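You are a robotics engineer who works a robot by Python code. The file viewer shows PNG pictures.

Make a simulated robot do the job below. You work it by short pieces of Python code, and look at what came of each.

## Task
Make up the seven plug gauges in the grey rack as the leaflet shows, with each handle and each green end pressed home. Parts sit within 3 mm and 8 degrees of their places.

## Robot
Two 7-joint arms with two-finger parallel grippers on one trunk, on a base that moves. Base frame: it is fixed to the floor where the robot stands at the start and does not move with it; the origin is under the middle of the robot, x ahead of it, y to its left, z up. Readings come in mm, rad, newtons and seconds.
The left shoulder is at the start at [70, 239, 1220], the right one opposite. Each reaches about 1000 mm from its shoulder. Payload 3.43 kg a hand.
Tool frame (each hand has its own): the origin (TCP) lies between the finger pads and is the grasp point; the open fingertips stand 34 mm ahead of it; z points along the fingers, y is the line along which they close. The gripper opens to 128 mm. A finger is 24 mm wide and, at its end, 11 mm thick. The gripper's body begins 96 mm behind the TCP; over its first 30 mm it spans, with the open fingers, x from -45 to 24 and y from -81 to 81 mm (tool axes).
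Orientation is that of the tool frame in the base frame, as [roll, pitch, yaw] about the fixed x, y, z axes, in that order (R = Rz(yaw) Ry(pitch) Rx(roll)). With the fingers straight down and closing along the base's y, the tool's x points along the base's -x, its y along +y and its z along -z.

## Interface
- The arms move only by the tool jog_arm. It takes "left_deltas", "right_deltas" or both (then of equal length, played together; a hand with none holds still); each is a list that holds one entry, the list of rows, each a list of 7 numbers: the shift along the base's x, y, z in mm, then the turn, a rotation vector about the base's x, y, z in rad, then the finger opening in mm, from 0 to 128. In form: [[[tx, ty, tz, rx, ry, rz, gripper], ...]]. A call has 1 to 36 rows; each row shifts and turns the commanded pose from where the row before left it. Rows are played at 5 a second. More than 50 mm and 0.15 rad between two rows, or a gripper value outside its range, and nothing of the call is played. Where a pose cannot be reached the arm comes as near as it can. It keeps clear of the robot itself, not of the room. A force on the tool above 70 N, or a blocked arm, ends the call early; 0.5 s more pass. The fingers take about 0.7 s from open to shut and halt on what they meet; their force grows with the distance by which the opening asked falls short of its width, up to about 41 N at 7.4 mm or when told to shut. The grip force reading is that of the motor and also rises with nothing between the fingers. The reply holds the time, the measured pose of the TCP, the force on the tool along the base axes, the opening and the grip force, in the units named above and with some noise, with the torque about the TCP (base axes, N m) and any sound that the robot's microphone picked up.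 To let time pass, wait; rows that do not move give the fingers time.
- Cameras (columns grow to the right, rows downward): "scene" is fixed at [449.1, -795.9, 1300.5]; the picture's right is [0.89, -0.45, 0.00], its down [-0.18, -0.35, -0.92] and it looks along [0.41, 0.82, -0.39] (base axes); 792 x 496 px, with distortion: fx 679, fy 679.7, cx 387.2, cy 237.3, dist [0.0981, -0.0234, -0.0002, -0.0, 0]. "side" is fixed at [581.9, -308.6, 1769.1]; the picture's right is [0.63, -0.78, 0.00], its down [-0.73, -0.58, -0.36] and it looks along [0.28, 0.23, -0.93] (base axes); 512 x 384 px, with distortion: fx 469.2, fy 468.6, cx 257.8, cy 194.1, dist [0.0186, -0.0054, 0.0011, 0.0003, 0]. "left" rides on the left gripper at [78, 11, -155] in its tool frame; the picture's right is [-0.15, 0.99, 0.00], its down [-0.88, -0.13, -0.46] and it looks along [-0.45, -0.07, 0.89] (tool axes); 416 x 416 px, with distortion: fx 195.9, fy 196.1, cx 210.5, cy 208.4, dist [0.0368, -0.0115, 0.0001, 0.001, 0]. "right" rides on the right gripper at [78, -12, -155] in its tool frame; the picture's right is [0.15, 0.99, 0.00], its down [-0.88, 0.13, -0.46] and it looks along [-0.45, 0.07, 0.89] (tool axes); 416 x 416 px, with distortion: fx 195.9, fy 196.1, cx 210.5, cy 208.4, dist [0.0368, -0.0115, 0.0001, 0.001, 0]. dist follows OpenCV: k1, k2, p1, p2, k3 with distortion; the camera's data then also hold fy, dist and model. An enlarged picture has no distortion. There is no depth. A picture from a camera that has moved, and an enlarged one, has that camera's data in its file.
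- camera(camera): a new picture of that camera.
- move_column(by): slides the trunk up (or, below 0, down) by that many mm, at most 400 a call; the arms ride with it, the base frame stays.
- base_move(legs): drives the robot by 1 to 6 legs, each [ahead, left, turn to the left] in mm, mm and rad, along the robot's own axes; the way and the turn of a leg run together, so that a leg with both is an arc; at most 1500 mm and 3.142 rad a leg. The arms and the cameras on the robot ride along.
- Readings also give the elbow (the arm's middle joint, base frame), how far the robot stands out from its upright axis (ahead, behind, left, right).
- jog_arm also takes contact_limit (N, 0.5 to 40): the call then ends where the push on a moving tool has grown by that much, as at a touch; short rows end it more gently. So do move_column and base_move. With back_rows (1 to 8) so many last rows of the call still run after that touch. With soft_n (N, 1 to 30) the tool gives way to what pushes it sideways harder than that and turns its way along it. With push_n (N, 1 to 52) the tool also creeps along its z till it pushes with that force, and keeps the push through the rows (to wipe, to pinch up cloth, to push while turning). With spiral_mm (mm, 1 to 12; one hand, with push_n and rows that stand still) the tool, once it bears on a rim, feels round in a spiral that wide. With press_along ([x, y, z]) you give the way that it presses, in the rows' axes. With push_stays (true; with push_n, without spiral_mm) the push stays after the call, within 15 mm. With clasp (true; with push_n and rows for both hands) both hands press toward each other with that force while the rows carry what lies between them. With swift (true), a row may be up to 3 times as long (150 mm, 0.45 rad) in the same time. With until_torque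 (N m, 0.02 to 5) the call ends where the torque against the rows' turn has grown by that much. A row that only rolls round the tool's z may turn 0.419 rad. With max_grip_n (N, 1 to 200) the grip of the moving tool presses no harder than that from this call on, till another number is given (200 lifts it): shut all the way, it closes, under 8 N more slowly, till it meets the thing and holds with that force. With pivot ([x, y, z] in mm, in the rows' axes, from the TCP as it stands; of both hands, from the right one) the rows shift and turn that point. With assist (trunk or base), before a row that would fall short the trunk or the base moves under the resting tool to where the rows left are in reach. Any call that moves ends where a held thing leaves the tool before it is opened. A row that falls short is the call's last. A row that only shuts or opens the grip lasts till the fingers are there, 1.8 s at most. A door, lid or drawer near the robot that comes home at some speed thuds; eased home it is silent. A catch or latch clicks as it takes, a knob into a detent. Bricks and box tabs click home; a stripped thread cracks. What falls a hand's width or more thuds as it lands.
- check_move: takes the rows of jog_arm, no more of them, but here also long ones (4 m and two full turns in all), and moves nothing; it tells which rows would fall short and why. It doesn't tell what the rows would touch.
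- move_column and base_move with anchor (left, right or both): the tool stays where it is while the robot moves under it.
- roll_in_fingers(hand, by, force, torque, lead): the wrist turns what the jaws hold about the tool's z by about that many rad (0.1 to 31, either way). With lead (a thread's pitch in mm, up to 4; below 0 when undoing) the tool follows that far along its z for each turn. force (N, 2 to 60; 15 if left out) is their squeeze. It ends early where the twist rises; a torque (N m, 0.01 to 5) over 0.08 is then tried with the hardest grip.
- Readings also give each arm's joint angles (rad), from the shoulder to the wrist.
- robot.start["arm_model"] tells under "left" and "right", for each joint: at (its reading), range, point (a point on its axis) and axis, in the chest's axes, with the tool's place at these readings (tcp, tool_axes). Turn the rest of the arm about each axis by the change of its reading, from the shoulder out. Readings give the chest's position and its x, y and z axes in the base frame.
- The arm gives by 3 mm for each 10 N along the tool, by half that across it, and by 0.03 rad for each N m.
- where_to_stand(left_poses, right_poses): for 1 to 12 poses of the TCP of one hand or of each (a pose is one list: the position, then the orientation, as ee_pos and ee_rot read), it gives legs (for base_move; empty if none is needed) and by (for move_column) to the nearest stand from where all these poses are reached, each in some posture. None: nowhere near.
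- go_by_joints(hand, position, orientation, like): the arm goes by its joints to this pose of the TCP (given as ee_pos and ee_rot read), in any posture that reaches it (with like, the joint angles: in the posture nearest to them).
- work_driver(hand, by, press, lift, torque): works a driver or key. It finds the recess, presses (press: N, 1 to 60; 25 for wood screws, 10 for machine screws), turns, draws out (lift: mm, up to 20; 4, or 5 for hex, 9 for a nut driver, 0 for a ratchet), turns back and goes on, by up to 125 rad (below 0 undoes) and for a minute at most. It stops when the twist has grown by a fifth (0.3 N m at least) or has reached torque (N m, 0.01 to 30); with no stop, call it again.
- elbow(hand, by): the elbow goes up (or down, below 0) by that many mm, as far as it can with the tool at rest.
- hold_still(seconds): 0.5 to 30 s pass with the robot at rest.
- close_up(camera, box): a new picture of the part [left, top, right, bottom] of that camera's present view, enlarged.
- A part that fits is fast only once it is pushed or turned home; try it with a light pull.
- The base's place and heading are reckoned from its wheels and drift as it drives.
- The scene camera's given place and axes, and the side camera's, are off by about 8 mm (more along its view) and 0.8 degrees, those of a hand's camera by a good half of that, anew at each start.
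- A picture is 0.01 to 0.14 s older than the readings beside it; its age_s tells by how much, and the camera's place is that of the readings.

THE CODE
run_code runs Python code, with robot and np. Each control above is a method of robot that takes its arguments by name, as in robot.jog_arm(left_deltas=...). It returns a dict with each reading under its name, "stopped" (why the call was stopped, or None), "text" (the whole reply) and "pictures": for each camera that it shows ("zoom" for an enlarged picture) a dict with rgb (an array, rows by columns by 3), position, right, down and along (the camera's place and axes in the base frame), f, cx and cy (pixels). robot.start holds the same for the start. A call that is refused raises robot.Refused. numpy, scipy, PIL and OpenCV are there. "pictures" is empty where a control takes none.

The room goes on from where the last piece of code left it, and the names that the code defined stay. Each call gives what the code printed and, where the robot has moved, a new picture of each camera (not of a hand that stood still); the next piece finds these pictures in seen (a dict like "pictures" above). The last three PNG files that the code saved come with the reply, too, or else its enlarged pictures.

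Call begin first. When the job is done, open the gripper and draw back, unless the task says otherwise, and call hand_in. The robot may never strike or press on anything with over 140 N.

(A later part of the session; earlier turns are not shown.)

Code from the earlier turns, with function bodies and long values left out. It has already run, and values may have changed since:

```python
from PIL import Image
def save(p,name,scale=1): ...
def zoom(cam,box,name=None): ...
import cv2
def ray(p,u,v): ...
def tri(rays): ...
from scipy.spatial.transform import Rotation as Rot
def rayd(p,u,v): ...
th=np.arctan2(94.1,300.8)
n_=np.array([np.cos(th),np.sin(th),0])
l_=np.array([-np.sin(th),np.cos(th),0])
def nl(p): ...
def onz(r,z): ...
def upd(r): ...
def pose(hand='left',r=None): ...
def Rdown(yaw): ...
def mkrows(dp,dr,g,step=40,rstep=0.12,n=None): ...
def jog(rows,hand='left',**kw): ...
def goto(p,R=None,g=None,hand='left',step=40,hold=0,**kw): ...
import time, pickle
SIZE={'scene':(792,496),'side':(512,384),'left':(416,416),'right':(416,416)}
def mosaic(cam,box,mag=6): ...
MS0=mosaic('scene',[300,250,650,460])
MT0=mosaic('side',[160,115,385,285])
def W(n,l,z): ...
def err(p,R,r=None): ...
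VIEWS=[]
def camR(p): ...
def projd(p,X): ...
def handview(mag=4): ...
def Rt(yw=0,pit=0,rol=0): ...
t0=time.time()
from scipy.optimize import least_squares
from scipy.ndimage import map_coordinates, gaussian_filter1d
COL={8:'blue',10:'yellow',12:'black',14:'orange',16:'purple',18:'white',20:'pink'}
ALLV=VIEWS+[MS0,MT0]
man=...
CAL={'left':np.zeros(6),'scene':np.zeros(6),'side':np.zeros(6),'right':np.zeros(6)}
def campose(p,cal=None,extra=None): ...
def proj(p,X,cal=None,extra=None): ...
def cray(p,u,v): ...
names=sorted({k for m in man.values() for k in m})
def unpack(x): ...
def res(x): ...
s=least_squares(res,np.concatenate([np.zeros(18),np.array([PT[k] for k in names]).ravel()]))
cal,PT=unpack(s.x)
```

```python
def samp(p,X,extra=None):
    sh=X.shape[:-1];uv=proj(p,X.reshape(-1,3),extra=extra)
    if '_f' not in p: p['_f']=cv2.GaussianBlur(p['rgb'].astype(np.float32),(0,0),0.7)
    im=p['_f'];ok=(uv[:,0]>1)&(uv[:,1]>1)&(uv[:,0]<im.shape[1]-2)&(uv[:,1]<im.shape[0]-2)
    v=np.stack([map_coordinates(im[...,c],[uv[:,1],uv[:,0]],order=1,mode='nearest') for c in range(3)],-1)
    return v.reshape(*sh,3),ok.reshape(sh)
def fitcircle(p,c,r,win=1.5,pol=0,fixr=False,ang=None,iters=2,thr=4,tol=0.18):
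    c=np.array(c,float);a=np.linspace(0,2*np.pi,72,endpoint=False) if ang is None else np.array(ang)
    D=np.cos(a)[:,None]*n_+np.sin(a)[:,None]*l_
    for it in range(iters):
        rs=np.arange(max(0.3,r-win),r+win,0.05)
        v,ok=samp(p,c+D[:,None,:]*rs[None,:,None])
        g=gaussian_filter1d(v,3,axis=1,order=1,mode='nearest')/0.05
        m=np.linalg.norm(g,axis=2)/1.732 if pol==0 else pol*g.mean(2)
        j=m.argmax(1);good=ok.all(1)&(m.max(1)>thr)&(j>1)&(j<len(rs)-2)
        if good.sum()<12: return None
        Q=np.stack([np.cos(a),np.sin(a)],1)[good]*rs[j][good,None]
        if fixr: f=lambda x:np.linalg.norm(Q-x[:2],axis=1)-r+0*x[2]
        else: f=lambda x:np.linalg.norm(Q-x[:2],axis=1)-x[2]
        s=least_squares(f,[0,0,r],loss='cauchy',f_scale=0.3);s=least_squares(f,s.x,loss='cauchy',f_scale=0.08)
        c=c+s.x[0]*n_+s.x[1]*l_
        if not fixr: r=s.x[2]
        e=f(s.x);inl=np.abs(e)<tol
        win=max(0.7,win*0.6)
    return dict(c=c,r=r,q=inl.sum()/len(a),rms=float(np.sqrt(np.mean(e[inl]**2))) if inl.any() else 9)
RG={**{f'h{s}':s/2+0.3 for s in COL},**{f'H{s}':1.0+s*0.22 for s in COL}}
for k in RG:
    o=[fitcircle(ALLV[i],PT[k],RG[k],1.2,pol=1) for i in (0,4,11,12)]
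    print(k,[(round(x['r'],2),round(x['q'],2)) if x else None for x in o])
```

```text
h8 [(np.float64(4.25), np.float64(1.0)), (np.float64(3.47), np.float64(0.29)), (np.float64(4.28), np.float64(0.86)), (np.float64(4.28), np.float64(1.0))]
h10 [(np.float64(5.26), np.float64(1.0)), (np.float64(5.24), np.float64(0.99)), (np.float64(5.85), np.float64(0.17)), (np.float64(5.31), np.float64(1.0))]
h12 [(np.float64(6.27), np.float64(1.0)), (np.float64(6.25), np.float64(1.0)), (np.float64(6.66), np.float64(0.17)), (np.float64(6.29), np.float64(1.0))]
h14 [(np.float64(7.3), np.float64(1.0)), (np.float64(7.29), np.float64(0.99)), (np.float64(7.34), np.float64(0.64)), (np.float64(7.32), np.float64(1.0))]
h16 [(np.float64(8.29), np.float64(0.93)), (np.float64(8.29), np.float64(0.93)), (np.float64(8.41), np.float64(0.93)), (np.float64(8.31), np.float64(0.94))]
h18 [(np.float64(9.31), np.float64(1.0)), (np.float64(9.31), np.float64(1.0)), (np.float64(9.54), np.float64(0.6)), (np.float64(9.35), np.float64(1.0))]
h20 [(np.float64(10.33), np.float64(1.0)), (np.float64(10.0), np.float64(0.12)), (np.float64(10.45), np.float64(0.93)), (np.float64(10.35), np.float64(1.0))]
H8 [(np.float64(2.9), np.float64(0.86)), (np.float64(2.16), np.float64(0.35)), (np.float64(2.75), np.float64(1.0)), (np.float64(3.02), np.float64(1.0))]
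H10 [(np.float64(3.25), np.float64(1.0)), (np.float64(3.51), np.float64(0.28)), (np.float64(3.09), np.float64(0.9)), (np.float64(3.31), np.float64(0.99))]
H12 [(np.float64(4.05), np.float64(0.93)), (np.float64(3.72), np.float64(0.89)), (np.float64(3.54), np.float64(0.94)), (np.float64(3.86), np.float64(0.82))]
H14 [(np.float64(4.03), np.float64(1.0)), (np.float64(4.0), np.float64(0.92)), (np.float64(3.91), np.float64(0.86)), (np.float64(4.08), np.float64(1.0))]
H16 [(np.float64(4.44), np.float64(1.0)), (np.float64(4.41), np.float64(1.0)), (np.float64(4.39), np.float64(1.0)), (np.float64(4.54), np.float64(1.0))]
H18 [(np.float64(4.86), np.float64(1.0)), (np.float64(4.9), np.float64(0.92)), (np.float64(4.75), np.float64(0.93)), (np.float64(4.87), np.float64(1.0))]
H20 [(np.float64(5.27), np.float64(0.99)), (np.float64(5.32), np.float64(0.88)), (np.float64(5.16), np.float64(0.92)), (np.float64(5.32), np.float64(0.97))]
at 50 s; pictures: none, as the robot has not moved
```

```python
RG={**{f'h{s}':s/2+0.3 for s in COL},**{f'H{s}':1.25+s*0.2 for s in COL}}
def collect(win):
    obs={}
    for i,p in enumerate(ALLV):
        m={}
        for k in RG:
            o=fitcircle(p,PT[k],RG[k],win,pol=1,iters=3)
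            if o and o['q']>0.8 and abs(o['r']-RG[k])<0.2: m[k]=tuple(proj(p,o['c'])[0])
        obs[i]=m
    return obs
def BA(obs,free=False):
    global PT
    nv=len(VIEWS)
    def res(x):
        cal,P=unpack(x[:18+3*len(names)]);ex=x[18+3*len(names):].reshape(-1,6);out=[]
        for i,m in obs.items():
            if m: out.append((proj(ALLV[i],np.array([P[k] for k in m]),cal,ex[i] if free and i<nv else None)-np.array(list(m.values()))).ravel()/0.3)
        for i,m in man.items(): out.append((proj(ALLV[i],np.array([P[k] for k in m]),cal,ex[i] if free and i<nv else None)-np.array(list(m.values()))).ravel()/1.0)
        out+=[x[:3]/3,x[3:6]/10,x[6:9]/10,x[9:12]/14,x[12:15]/10,x[15:18]/14,(ex/np.array([.2,.2,.2,.7,.7,.7])).ravel()]
        return np.concatenate(out)
    x0=np.concatenate([CAL['left'],CAL['scene'],CAL['side'],np.array([PT[k] for k in names]).ravel(),np.zeros(6*nv if free else 0)])
    s=least_squares(res,x0,loss='soft_l1',f_scale=2)
    cal,PT=unpack(s.x[:18+3*len(names)]);CAL.update(cal);ex=s.x[18+3*len(names):].reshape(-1,6)
    print(CAL)
    for i,m in obs.items():
        if m:
            e=proj(ALLV[i],np.array([PT[k] for k in m]),extra=ex[i] if free and i<nv else None)-np.array(list(m.values()))
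            print(i,len(m),e.mean(0),e.std(0),ex[i] if free and i<nv else '')
    return ex
obs=collect(2.2);BA(obs);obs=collect(1.2);BA(obs);EX=BA(obs,True)
for k in names: print(k,nl(PT[k]))
```

```text
{'left': array([-6.35,  3.83,  1.64, -5.43, -0.2 ,  3.67]), 'scene': array([-6.18,  4.47, -0.46, 12.34, -5.49,  9.74]), 'side': array([ 8.88,  5.32, -9.72,  5.22, -2.41, 12.52]), 'right': array([0., 0., 0., 0., 0., 0.])}
0 13 [-2.75 -0.99] [1.17 0.24] 
1 12 [ 0.54 -0.57] [0.28 0.24] 
2 9 [1.43 4.31] [1.17 1.02] 
3 10 [-0.79 -2.5 ] [0.59 0.53] 
4 10 [0.64 2.16] [0.14 0.56] 
5 11 [0.11 0.37] [0.21 0.26] 
7 12 [-0.23 -1.07] [0.38 0.47] 
8 1 [0.6  0.21] [0. 0.] 
9 12 [ 1.26 -0.09] [0.38 0.22] 
10 13 [-1.6   1.61] [1.45 0.86] 
11 10 [ 0.05 -0.04] [0.17 0.16] 
12 13 [ 0.05 -0.01] [0.18 0.21] 
{'left': array([-6.41,  2.97,  1.43, -3.91,  1.45,  3.91]), 'scene': array([-4.96,  6.11, -0.68, 13.81, -7.98, 11.62]), 'side': array([12.15,  7.24, -9.76,  6.22, -6.72, 12.72]), 'right': array([0., 0., 0., 0., 0., 0.])}
0 13 [-1.98 -1.01] [1.3  0.26] 
1 12 [ 1.22 -0.81] [0.62 0.26] 
2 9 [1.95 4.31] [1.57 1.09] 
3 9 [-0.21 -2.68] [0.57 0.48] 
4 10 [1.17 2.14] [0.26 0.48] 
5 11 [0.52 0.47] [0.52 0.26] 
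6 7 [-4.41 -0.92] [0.84 0.52] 
7 11 [-0.14 -1.2 ] [0.36 0.31] 
8 11 [-1.9  0.3] [0.54 0.63] 
9 12 [2.13 0.1 ] [0.64 0.24] 
10 13 [-0.82  1.59] [0.95 1.07] 
11 8 [ 0.05 -0.05] [0.25 0.13] 
12 14 [ 0.04 -0.02] [0.24 0.19] 
{'left': array([-5.32,  2.52,  1.48, -3.94, -3.22,  2.21]), 'scene': array([-7.05,  0.96,  1.21,  7.98, -6.1 ,  9.96]), 'side': array([ 6.8 ,  3.54, -8.71,  2.2 , -1.5 , 12.38]), 'right': array([0., 0., 0., 0., 0., 0.])}
0 13 [ 0.   -0.07] [0.06 0.07] [-0.26 -0.59  0.58  0.25 -1.17 -0.05]
1 12 [ 0.   -0.02] [0.1 0.1] [ 0.08 -0.19  0.23  0.84  0.23  0.47]
2 9 [0.03 0.03] [0.09 0.13] [ 0.71  0.68  0.35 -1.48  1.64 -0.32]
3 9 [-0.02 -0.02] [0.15 0.07] [-0.06 -0.33 -0.99  1.21 -0.21 -0.2 ]
4 10 [ 0.08 -0.03] [0.1  0.08] [ 0.26  0.66 -0.31 -0.77  0.53 -1.07]
5 11 [0. 0.] [0.06 0.08] [ 0.03  0.04 -0.03 -0.25  0.1   0.57]
6 7 [-0.04 -0.04] [0.07 0.13] [-0.45 -0.34  0.13  0.65 -0.83 -0.69]
7 11 [ 0.01 -0.01] [0.15 0.1 ] [ 0.17 -0.35 -0.19  0.4  -0.32  0.22]
8 11 [-0.02  0.02] [0.12 0.15] [-0.84  0.48  0.09 -0.29 -0.42 -0.18]
9 12 [0.01 0.  ] [0.1  0.15] [ 0.38  0.16 -0.43  0.29  1.12  0.37]
10 13 [-0.01  0.01] [0.06 0.13] [-0.22  0.12  0.13 -1.27 -0.24  0.79]
11 8 [ 0.01 -0.02] [0.08 0.17] 
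12 14 [0.02 0.02] [0.08 0.07] 
G10 [ 775.96 -420.76  852.56]
G12 [ 775.11 -524.84  852.44]
G14 [ 777.21 -264.99  852.78]
G16 [ 776.31 -368.92  852.77]
G18 [ 777.42 -213.15  853.14]
G20 [ 775.5  -472.99  852.65]
G8 [ 776.7  -317.22  852.96]
H10 [ 825.05 -265.4   857.22]
H12 [ 823.94 -421.38  858.98]
H14 [ 825.46 -213.42  861.3 ]
H16 [ 823.19 -525.37  862.85]
H18 [ 824.72 -317.37  865.09]
H20 [ 824.32 -369.41  867.06]
H8 [ 823.57 -473.35  854.88]
R10 [ 727.09 -524.5   843.82]
R12 [ 729.26 -212.95  844.4 ]
R14 [ 727.94 -420.47  843.69]
R16 [ 729.02 -264.73  844.11]
R18 [ 727.49 -472.23  843.85]
R20 [ 728.97 -316.26  844.19]
R8 [ 728.17 -368.69  844.01]
h10 [ 894.16 -265.86  816.77]
h12 [ 893.79 -317.86  816.65]
h14 [ 893.4  -369.85  816.58]
h16 [ 893.02 -421.86  816.53]
h18 [ 892.63 -473.89  816.46]
h20 [ 892.23 -525.91  816.39]
h8 [ 894.57 -213.86  816.8 ]
at 50 s; pictures: none, as the robot has not moved
```

```python
d=PT['h8']-PT['h20'];th=float(np.arctan2(-d[0],d[1]));n_=np.array([np.cos(th),np.sin(th),0]); l_=np.array([-np.sin(th),np.cos(th),0]);Z=np.array([0,0,1.]);print(th)
for k in names: print(k,nl(PT[k]),end='; ')
from PIL import ImageDraw
def elev(p,c,z0,z1,hw=18,s=10,off=0):
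    # picture of the upright plane through c (moved by off toward the camera) that faces the camera
    o,_=campose(p);d=o-c;d[2]=0;d/=np.linalg.norm(d);e=np.cross(Z,d)
    xs=np.arange(-hw,hw,1/s);zs=np.arange(z1,z0,-1/s)
    X=np.array([c[0],c[1],0])+d*off+xs[None,:,None]*e+zs[:,None,None]*Z
    im=Image.fromarray(np.clip(samp(p,X)[0],0,255).astype(np.uint8));dr=ImageDraw.Draw(im)
    for z in range(int(np.ceil(z0)),int(z1)+1):
        y=(z1-z)*s;dr.line([(0,y),(14 if z%5==0 else 6,y)],fill='yellow')
        if z%5==0: dr.text((16,y-5),str(z),fill='yellow')
    for x in range(-hw,hw+1): dr.line([((x+hw)*s,0),((x+hw)*s,14 if x%5==0 else 6)],fill='yellow')
    return np.array(im)
save(np.hstack([elev(MS0,PT[k],795,870,hw=16) for k in('R8','R14','R18','G8','G20')]),'a.png')
save(np.hstack([elev(MS0,PT[k],795,870,hw=16,off=o) for k,o in(('R8',6),('R14',8),('R18',10),('G8',6),('G20',11))]),'b.png')
save(np.hstack([elev(MS0,PT[k],790,875,hw=20) for k in('H8','H12','H16','H20')]),'c.png')
```

```text
0.2957120788320638
G10 [ 779.09 -414.95  852.56]; G12 [ 779.01 -519.04  852.44]; G14 [ 779.17 -259.17  852.78]; G16 [ 779.05 -363.11  852.77]; G18 [ 778.99 -207.33  853.14]; G20 [ 779.01 -467.18  852.65]; G8 [ 779.05 -311.4   852.96]; H10 [ 827.01 -259.22  857.22]; H12 [ 827.07 -415.21  858.98]; H14 [ 827.03 -207.25  861.3 ]; H16 [ 827.09 -519.2   862.85]; H18 [ 827.07 -311.2   865.09]; H20 [ 827.06 -363.24  867.06]; H8 [ 827.09 -467.18  854.88]; R10 [ 731.   -519.05  843.82]; R12 [ 730.84 -207.49  844.4 ]; R14 [ 731.06 -415.02  843.69]; R16 [ 730.98 -259.27  844.11]; R18 [ 731.   -466.78  843.85]; R20 [ 731.31 -310.8   844.19]; R8 [ 730.91 -363.23  844.01]; h10 [ 896.12 -259.17  816.77]; h12 [ 896.14 -311.17  816.65]; h14 [ 896.14 -363.16  816.58]; h16 [ 896.15 -415.17  816.53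]; h18 [ 896.15 -467.2   816.46]; h20 [ 896.14 -519.23  816.39]; h8 [ 896.14 -207.17  816.8 ];
at 50 s; pictures: a.png, b.png, c.png
```

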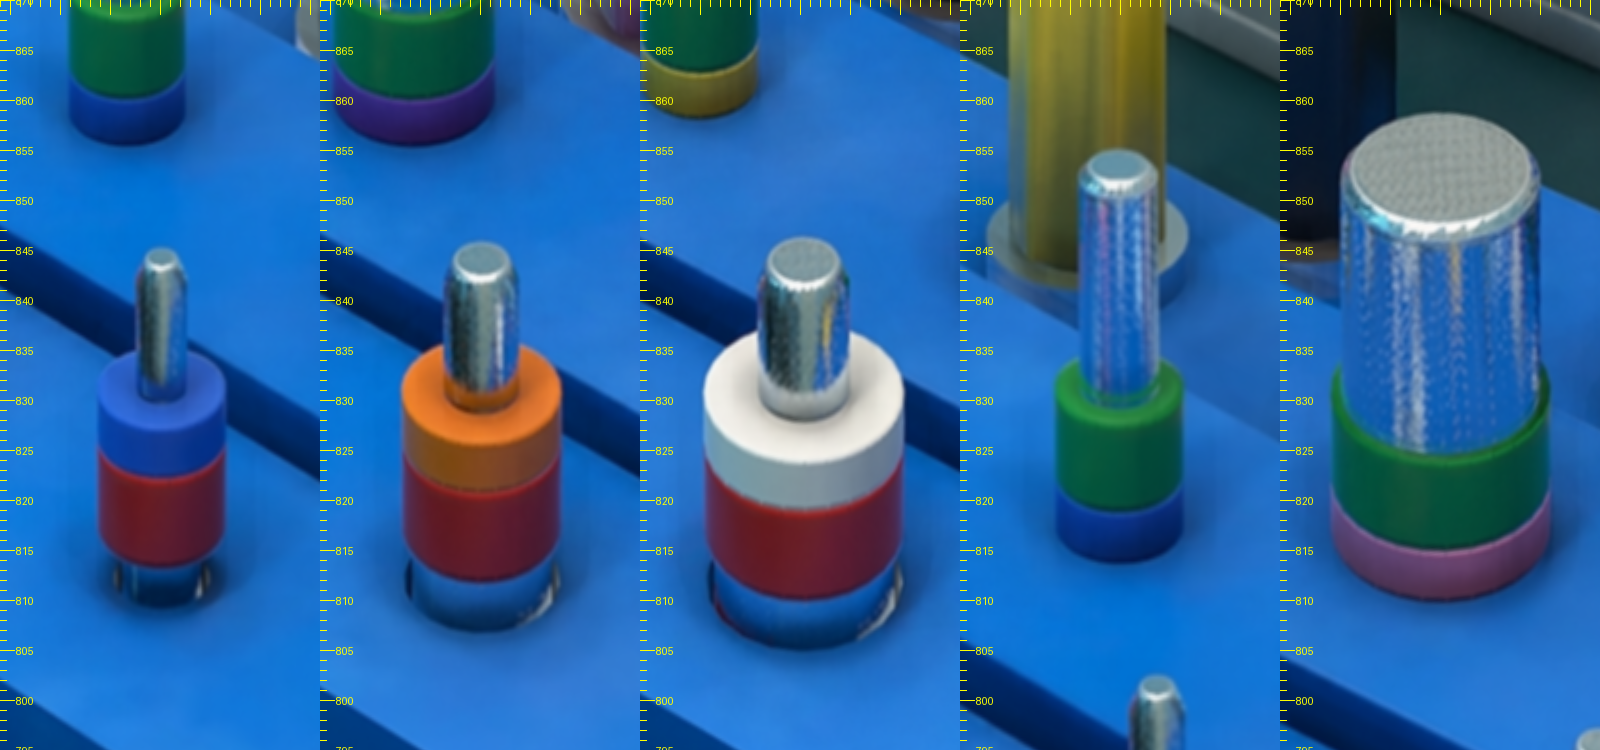

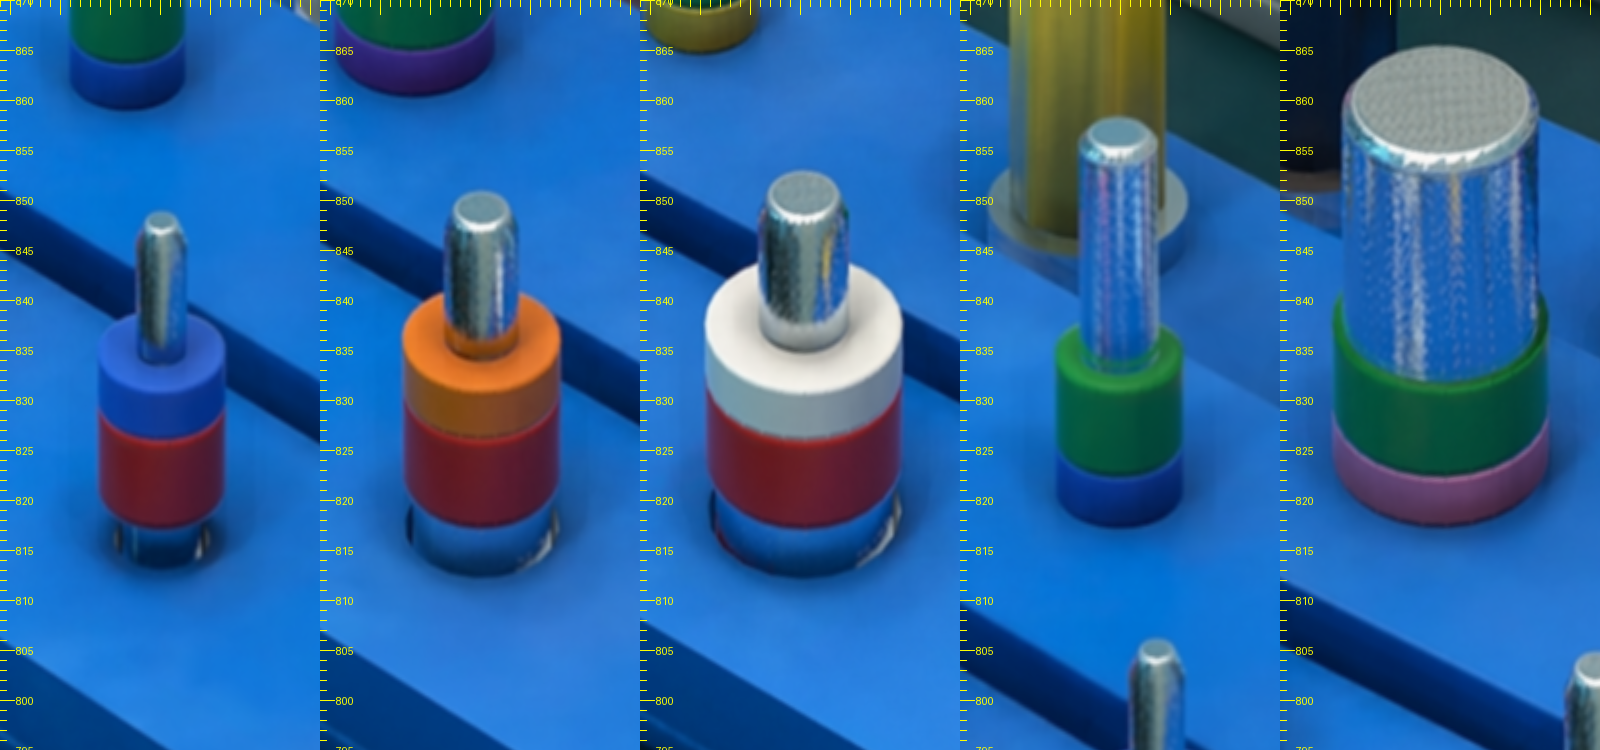

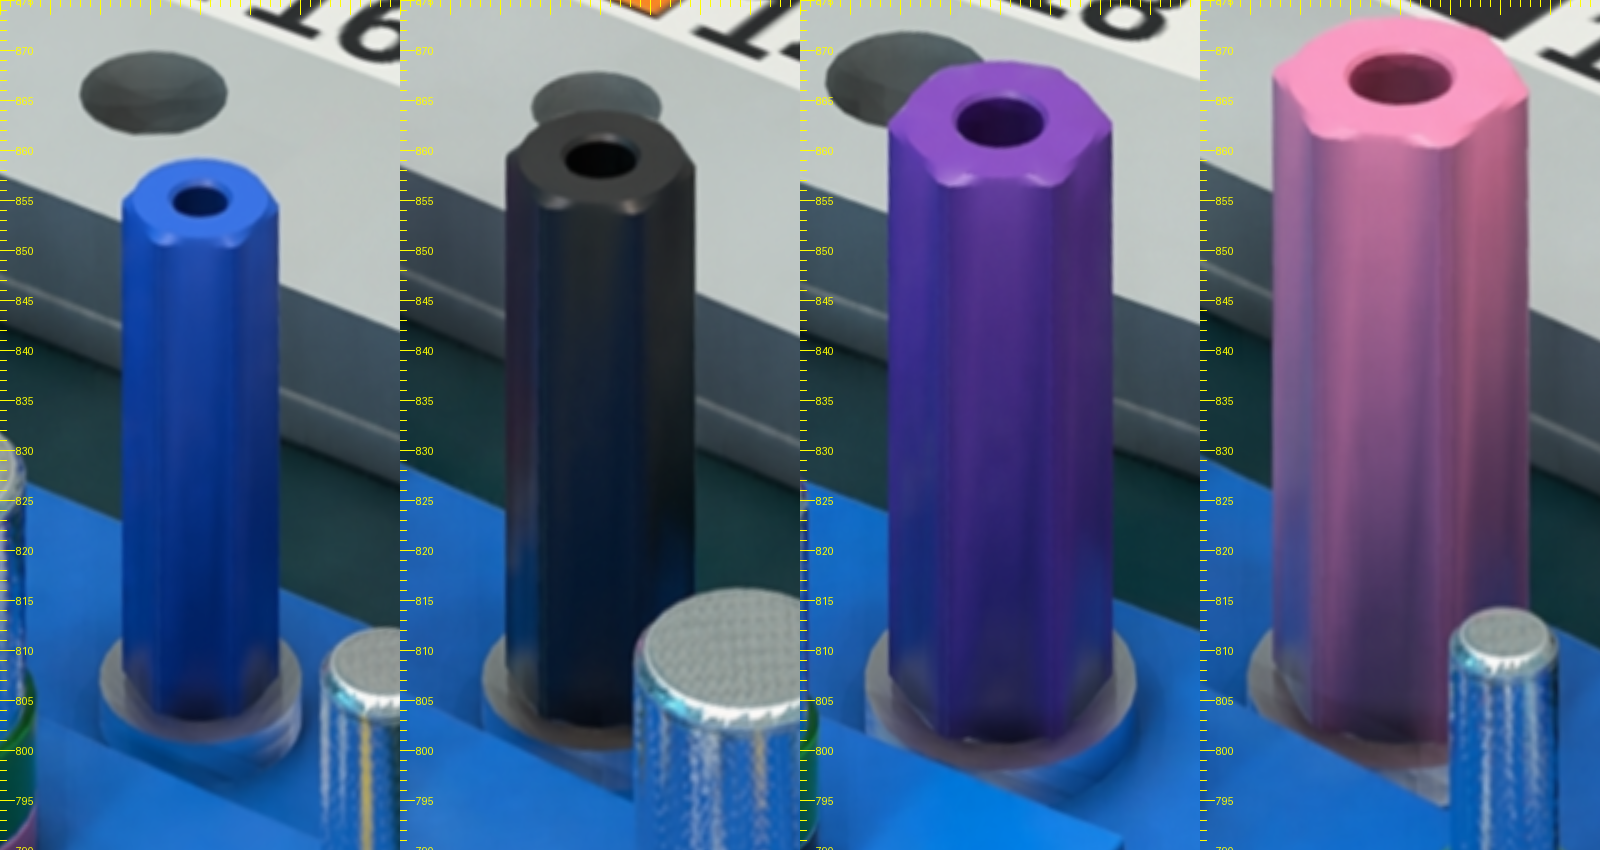

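```python
def rdown(): return Rdown(th)
r=goto(W(890,-363,915),Rdown(th),g=30,hold=4);print(r['left_opening'],nl(pose()[0]))
# nominal mount, from the stored views
Ms=[(v['tool'][1].T@(v['position']-v['tool'][0]),v['tool'][1].T@camR(v)) for v in VIEWS]
MNT_t=np.mean([m[0] for m in Ms],0);MNT_R=Rot.from_matrix(np.array([m[1] for m in Ms])).mean().as_matrix();print(MNT_t,np.std([m[0] for m in Ms],0),MNT_R)
def shot(cam,X,mag=6):
    # one enlarged picture centred on the point X
    Wd,H=SIZE[cam]
    if cam=='left':
        p,R=pose();b=dict(robot.start['pictures']['left']);Rc=R@MNT_R;b.update(position=p+R@MNT_t,right=Rc[:,0],down=Rc[:,1],along=Rc[:,2])
    elif cam=='right':
        b=robot.camera(camera='right')['pictures']['right']
    else: b=dict(robot.start['pictures'][cam])
    b=dict(b);b['cam']=cam;b.pop('_R',None);o,R=campose(b);b.update(position=o,right=R[:,0],down=R[:,1],along=R[:,2])
    u,v=projd(b,X)[0];w,h=Wd/mag/2,H/mag/2
    u=np.clip(u,w,Wd-w);v=np.clip(v,h,H-h)
    p=zoom(cam,[float(u-w),float(v-h),float(u+w),float(v+h)]);p['cam']=cam;return p
p,R=pose();tip=p+R@[0,0,34]
A=shot('left',tip);B=shot('scene',tip+Z*15);C=shot('side',tip+Z*15)
FV=handview(4)
def overlay(p,polys,s=2,extra=None,col=(255,0,0)):
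    im=cv2.resize(p['rgb'],None,fx=s,fy=s,interpolation=cv2.INTER_CUBIC)
    for X in polys:
        uv=(proj(p,X,extra=extra)+0.5)*s-0.5
        cv2.polylines(im,[np.round(uv*16).astype(np.int32)],True,col,1,cv2.LINE_AA,4)
    return im
def fingers(p,R,op):
    return [np.array([p+R@[x,sg*y,34] for x,y in((12,op/2),(-12,op/2),(-12,op/2+11),(12,op/2+11))]) for sg in(1,-1)]
F=fingers(p,R,r['left_opening'])
save(overlay(A,F,2),'a.png');save(overlay(B,F,2),'b.png');save(overlay(C,F,2),'c.png')
```

```text
29.7 [ 890.81 -361.18  915.5 ]
[  78.32   10.68 -155.09] [0.62 0.79 1.07] [[-0.15 -0.88 -0.45]
 [ 0.99 -0.13 -0.07]
 [-0.   -0.46  0.89]]
at 52 s; pictures: scene, left, side, a.png, b.png, c.png
```

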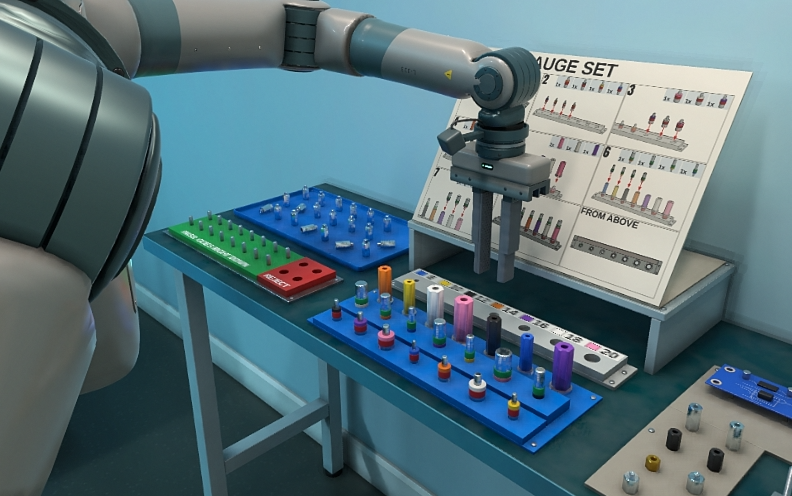

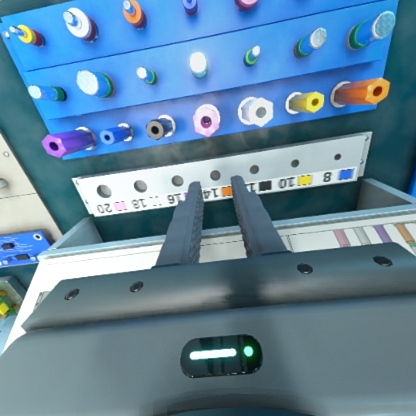

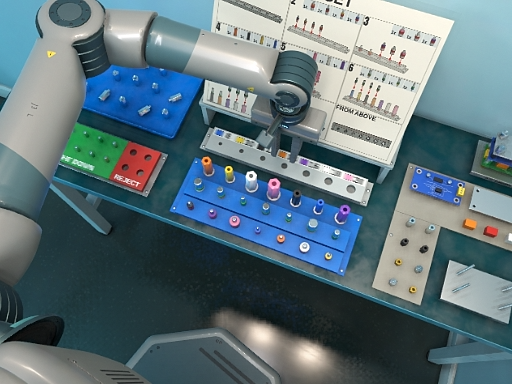

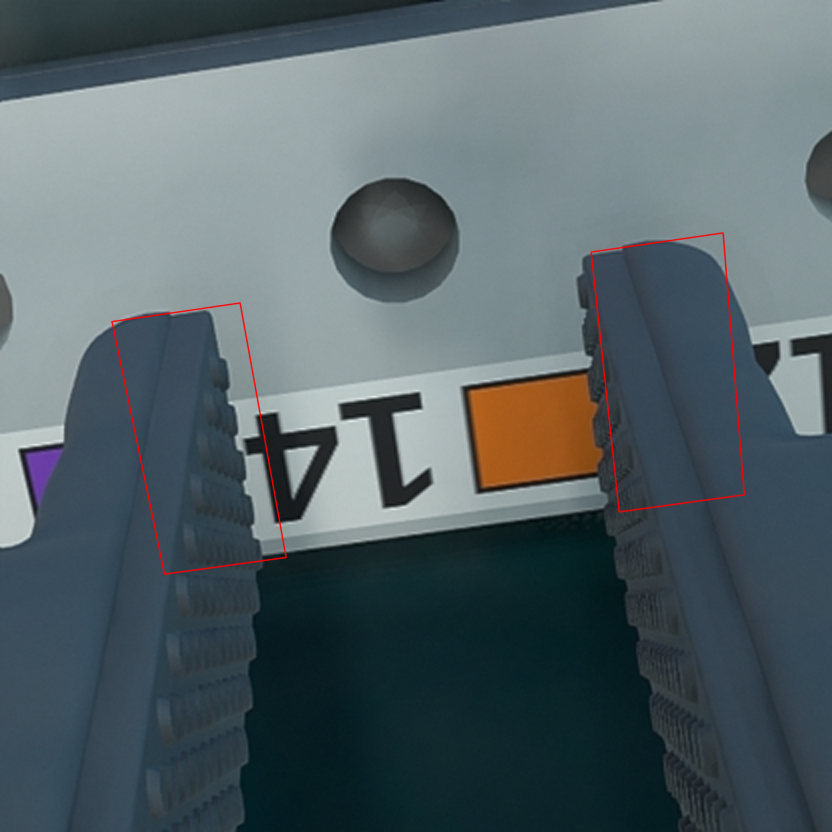

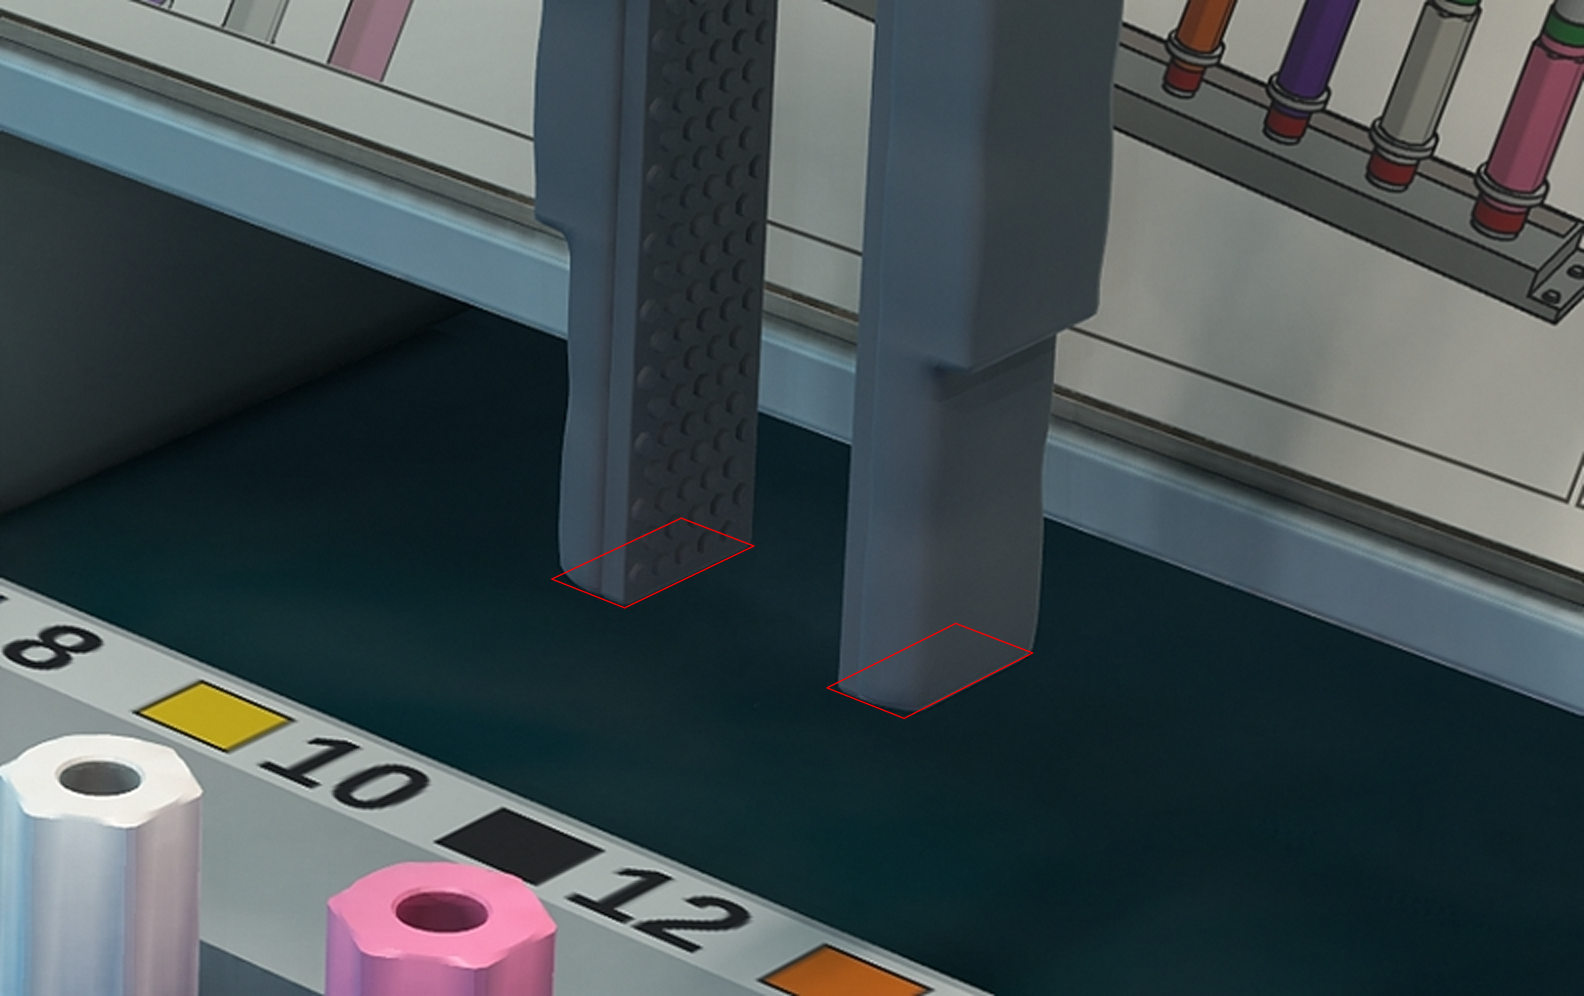

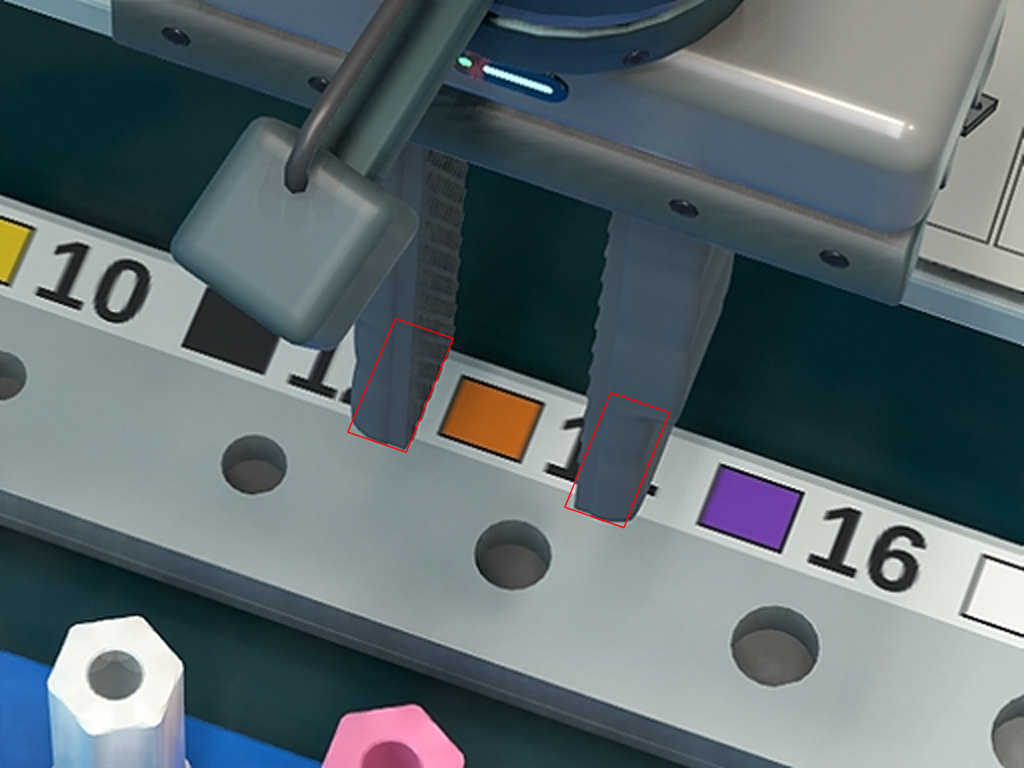

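```python
for i,v in enumerate(VIEWS+[FV]):
    p,R=v['tool'];t=R.T@(v['position']-p);dR=Rot.from_matrix(R.T@camR(v)@MNT_R.T).as_rotvec()*1000
    if i<len(VIEWS):
        o,Rc=campose(v,extra=EX[i]);t2=R.T@(o-p);dR2=Rot.from_matrix(R.T@Rc@MNT_R.T).as_rotvec()*1000
    print(i,t,dR,'| seen',t2,dR2)
p,R=pose();print(R.T@(A['position']-p))
for k in range(3):
    r=upd(robot.hold_still(seconds=0.5));p,R=pose();rr=robot.camera(camera='left');c=rr['pictures']['left'];print(R.T@(c['position']-p),c['position'],p,r['left_ee_rot'],rr.get('left_ee_pos'),rr['text'][:100])
```

```text
0 [  78.52   10.66 -156.79] [-1.48  0.78 -1.64] | seen [  76.7     4.75 -155.81] [ 1.95 -2.43  2.29]
1 [  78.48   10.78 -156.07] [-0.11 -0.34 -0.99] | seen [  76.42    5.18 -155.61] [ 1.77 -3.19  2.76]
2 [  78.26   11.17 -155.03] [1.01 0.45 0.92] | seen [  75.31    6.08 -154.86] [ 2.35 -4.83  3.32]
3 [  78.23    9.91 -153.03] [-0.55 -2.63 -0.52] | seen [  76.88    4.28 -153.58] [ 1.96 -5.01  2.84]
4 [  79.43   11.12 -153.43] [-0.3  -0.8   0.53] | seen [  76.85    5.62 -153.84] [ 2.25 -5.17  2.78]
5 [  78.23   10.48 -154.97] [-0.23 -0.3   0.11] | seen [  76.1     4.82 -154.84] [ 1.88 -4.22  4.  ]
6 [  77.44   12.51 -156.06] [-1.09  0.5   0.59] | seen [  75.65    6.42 -155.61] [ 2.28 -2.32  3.8 ]
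7 [  77.54   10.7  -155.69] [1.62 2.54 0.01] | seen [  75.81    5.24 -155.54] [ 4.17 -0.66  3.79]
8 [  79.41   11.   -154.98] [-0.52  1.   -0.42] | seen [  76.97    4.41 -154.94] [ 2.39 -2.84  3.05]
9 [  78.16    9.41 -154.56] [ 1.4  -2.26  2.61] | seen [  76.07    4.1  -154.86] [ 2.62 -5.77  5.86]
10 [  77.81    9.81 -155.44] [ 0.24  1.06 -1.2 ] | seen [  75.58    3.89 -155.2 ] [ 2.69 -3.84  3.05]
11 [  78.07    9.92 -155.32] [3.52 0.43 1.36] | seen [  75.58    3.89 -155.2 ] [ 2.69 -3.84  3.05]
[  77.76    9.92 -155.22]
[  78.07    9.92 -155.22] [ 879.8  -99.3 1071. ] [957.2 -86.  915.7] [3.141, -0.001, -2.846] None taken
[  77.98    9.89 -155.22] [ 879.9  -99.3 1071. ] [957.2 -86.  915.7] [3.141, -0.001, -2.846] None taken
[  78.07    9.92 -155.22] [ 879.8  -99.3 1071. ] [957.2 -86.  915.7] [3.141, -0.001, -2.846] None taken
at 53 s; pictures: scene, side
```

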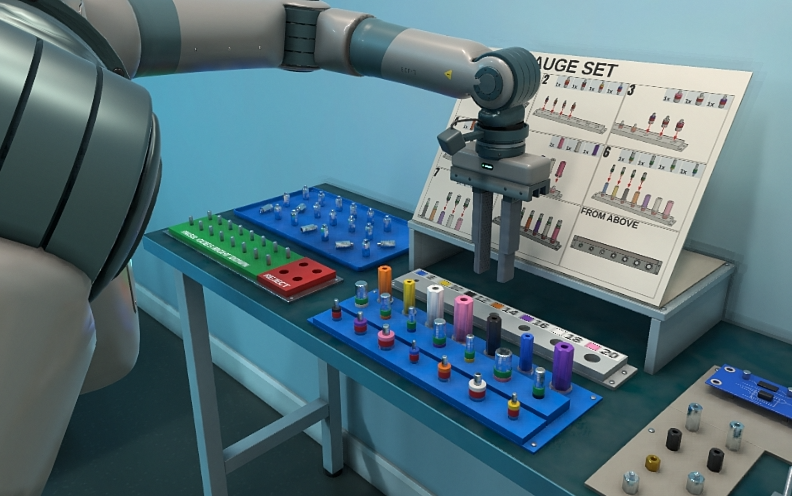

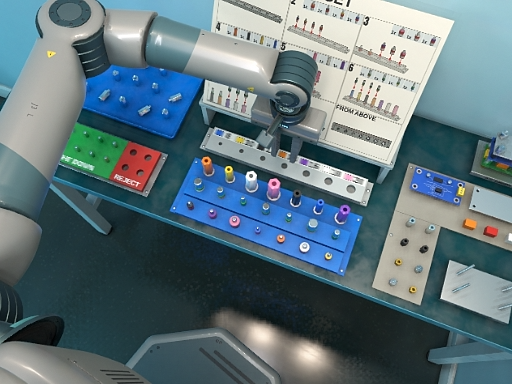

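```python
ALLV=VIEWS+[MS0,MT0,FV]
def ortho(p,c,hn,hl,s=4,extra=None):
    ns=np.arange(hn*s,-hn*s-1,-1)/s;ls=np.arange(hl*s,-hl*s-1,-1)/s
    return samp(p,c+ns[:,None,None]*n_+ls[None,:,None]*l_,extra)
# label patches
PATCH={}
for s in COL:
    l0=nl(PT[f'h{s}'])[1]
    for nm,dl in(('sq',11),('nu',-11)):
        c=W(917,l0+dl,816.7);PT[f'{nm}{s}']=c;PATCH[f'{nm}{s}']=ortho(MT0,c,8,10)[0].mean(2).astype(np.float32)
save(np.clip(ortho(MT0,W(905,-363,816.7),30,190)[0],0,255).astype(np.uint8),'a.png')
save(np.vstack([np.hstack([PATCH[f'{nm}{s}'] for s in COL]) for nm in('sq','nu')]).astype(np.uint8),'b.png',2)
def matchpatch(p,k,win=3):
    v,ok=ortho(p,PT[k],8+win,10+win)
    if not ok.all(): return None
    m=cv2.matchTemplate(v.mean(2).astype(np.float32),PATCH[k],cv2.TM_CCOEFF_NORMED);i,j=np.unravel_index(m.argmax(),m.shape)
    if m[i,j]<0.88 or min(i,j)==0 or i==m.shape[0]-1 or j==m.shape[1]-1: return None
    di=0.5*(m[i-1,j]-m[i+1,j])/(m[i-1,j]-2*m[i,j]+m[i+1,j]);dj=0.5*(m[i,j-1]-m[i,j+1])/(m[i,j-1]-2*m[i,j]+m[i,j+1])
    return PT[k]-n_*((i+di)/4-win)-l_*((j+dj)/4-win),m[i,j]
for i in(0,1,4,11,13):
    print(i,[(k,np.round(nl(o[0]-PT[k])[:2],2).tolist(),round(float(o[1]),2)) for k in PATCH for o in[matchpatch(ALLV[i],k)] if o])
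for s in COL:
    c=PT[f'R{s}'].copy();c[2]=831
    print(s,[(round(float(o['r']),2),round(float(o['q']),2)) if o else None for i in(3,4,5,10,12) for o in[fitcircle(ALLV[i],c,max(6.3,s/2+1),1.5,iters=3)]])
for s in COL:
    print('G',s,[(round(float(o['r']),2),round(float(o['q']),2)) if o else None for i in(3,4,5,10,12) for o in[fitcircle(ALLV[i],PT[f'G{s}'],s/2-0.5,1.5,iters=3)]])
```

```text
0 [('sq8', [0.68, 1.22], 0.99), ('nu8', [0.65, 1.14], 0.99), ('sq12', [0.71, 0.79], 1.0), ('nu12', [0.68, 0.68], 0.99), ('sq14', [0.8, 0.56], 0.99), ('nu14', [0.75, 0.51], 1.0), ('sq16', [0.81, 0.46], 0.97), ('nu16', [0.77, 0.38], 0.99), ('sq20', [0.75, 0.18], 0.98), ('nu20', [0.76, 0.19], 1.0)]
1 [('sq8', [0.47, -0.19], 0.99), ('nu8', [0.42, -0.16], 0.99), ('sq10', [0.46, -0.22], 0.98), ('nu10', [0.43, -0.22], 0.99), ('sq12', [0.51, -0.38], 1.0), ('nu12', [0.47, -0.39], 0.98), ('sq16', [0.54, -0.51], 1.0), ('nu16', [0.53, -0.57], 1.0), ('sq18', [0.53, -0.63], 0.98), ('nu18', [0.53, -0.67], 0.99), ('sq20', [0.52, -0.45], 0.96), ('nu20', [0.54, -0.72], 0.99)]
4 [('sq10', [-0.88, -0.56], 0.97), ('nu10', [-0.96, -0.51], 0.99), ('sq12', [-0.92, -0.45], 1.0), ('nu12', [-1.05, -0.5], 0.99), ('sq14', [-1.0, -0.39], 0.98), ('nu14', [-1.14, -0.35], 0.99), ('sq16', [-1.08, -0.21], 0.99), ('nu16', [-1.24, -0.18], 0.99), ('sq18', [-1.29, -0.09], 0.96), ('nu18', [-1.36, -0.02], 0.99)]
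11 [('sq8', [0.34, 0.42], 0.99), ('nu8', [0.45, 0.38], 0.99), ('sq10', [0.45, 0.38], 0.97), ('nu10', [0.42, 0.39], 0.99), ('sq12', [0.42, 0.31], 0.99), ('nu12', [0.41, 0.24], 1.0), ('sq14', [0.43, 0.2], 1.0), ('nu14', [0.4, 0.17], 0.99), ('sq16', [0.22, 0.07], 1.0), ('nu16', [0.11, 0.06], 0.99), ('sq18', [0.04, 0.03], 0.99), ('nu18', [0.01, -0.02], 1.0), ('sq20', [-0.06, -0.08], 0.99), ('nu20', [-0.09, -0.09], 0.99)]
13 [('sq8', [-0.25, -0.97], 1.0), ('nu8', [-0.29, -0.94], 1.0), ('sq10', [-0.22, -0.9], 0.99), ('nu10', [-0.23, -0.89], 0.99), ('sq12', [-0.15, -0.92], 1.0), ('sq14', [-0.06, -1.09], 0.9), ('nu14', [-0.11, -1.01], 0.98), ('nu16', [-0.08, -0.97], 0.99), ('sq18', [-0.07, -1.04], 0.98), ('nu18', [-0.07, -1.06], 1.0), ('sq20', [-0.04, -1.12], 0.98), ('nu20', [-0.01, -1.15], 0.99)]
8 [(6.11, 0.83), (6.04, 1.0), (6.1, 0.83), (6.13, 0.25), (6.09, 0.88)]
10 [(6.43, 1.0), (6.5, 0.89), None, (6.54, 0.58), (6.45, 0.9)]
12 [None, (6.92, 0.72), (6.86, 0.81), None, (6.95, 0.75)]
14 [(7.89, 1.0), (7.9, 0.99), (8.0, 0.86), (7.96, 0.61), (7.94, 1.0)]
16 [(9.02, 0.43), (8.68, 0.78), (8.57, 1.0), None, (8.68, 0.93)]
18 [(9.91, 1.0), (9.95, 0.99), (10.02, 0.85), (10.0, 0.82), (9.97, 1.0)]
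20 [(10.99, 0.89), (10.9, 0.97), (10.89, 0.99), None, (10.95, 0.99)]
G 8 [(2.68, 0.69), (3.79, 0.53), (2.81, 0.78), (3.5, 0.67), (3.17, 0.86)]
G 10 [(4.5, 0.71), (4.29, 0.54), (4.19, 0.88), (3.78, 0.68), (4.16, 0.97)]
G 12 [(4.74, 0.64), (5.18, 0.9), None, (5.18, 0.83), (5.13, 0.99)]
G 14 [None, (6.39, 0.61), (6.55, 0.6), (6.7, 0.56), (6.23, 0.64)]
G 16 [(7.52, 0.53), (7.53, 0.54), (7.17, 0.79), (6.93, 0.67), (7.17, 0.75)]
G 18 [None, (7.87, 0.64), (8.46, 0.64), (8.96, 0.78), (8.21, 0.88)]
G 20 [(9.02, 0.49), (9.16, 0.88), (9.21, 0.86), (9.18, 0.89), (9.14, 0.88)]
at 53 s; pictures: a.png, b.png
```

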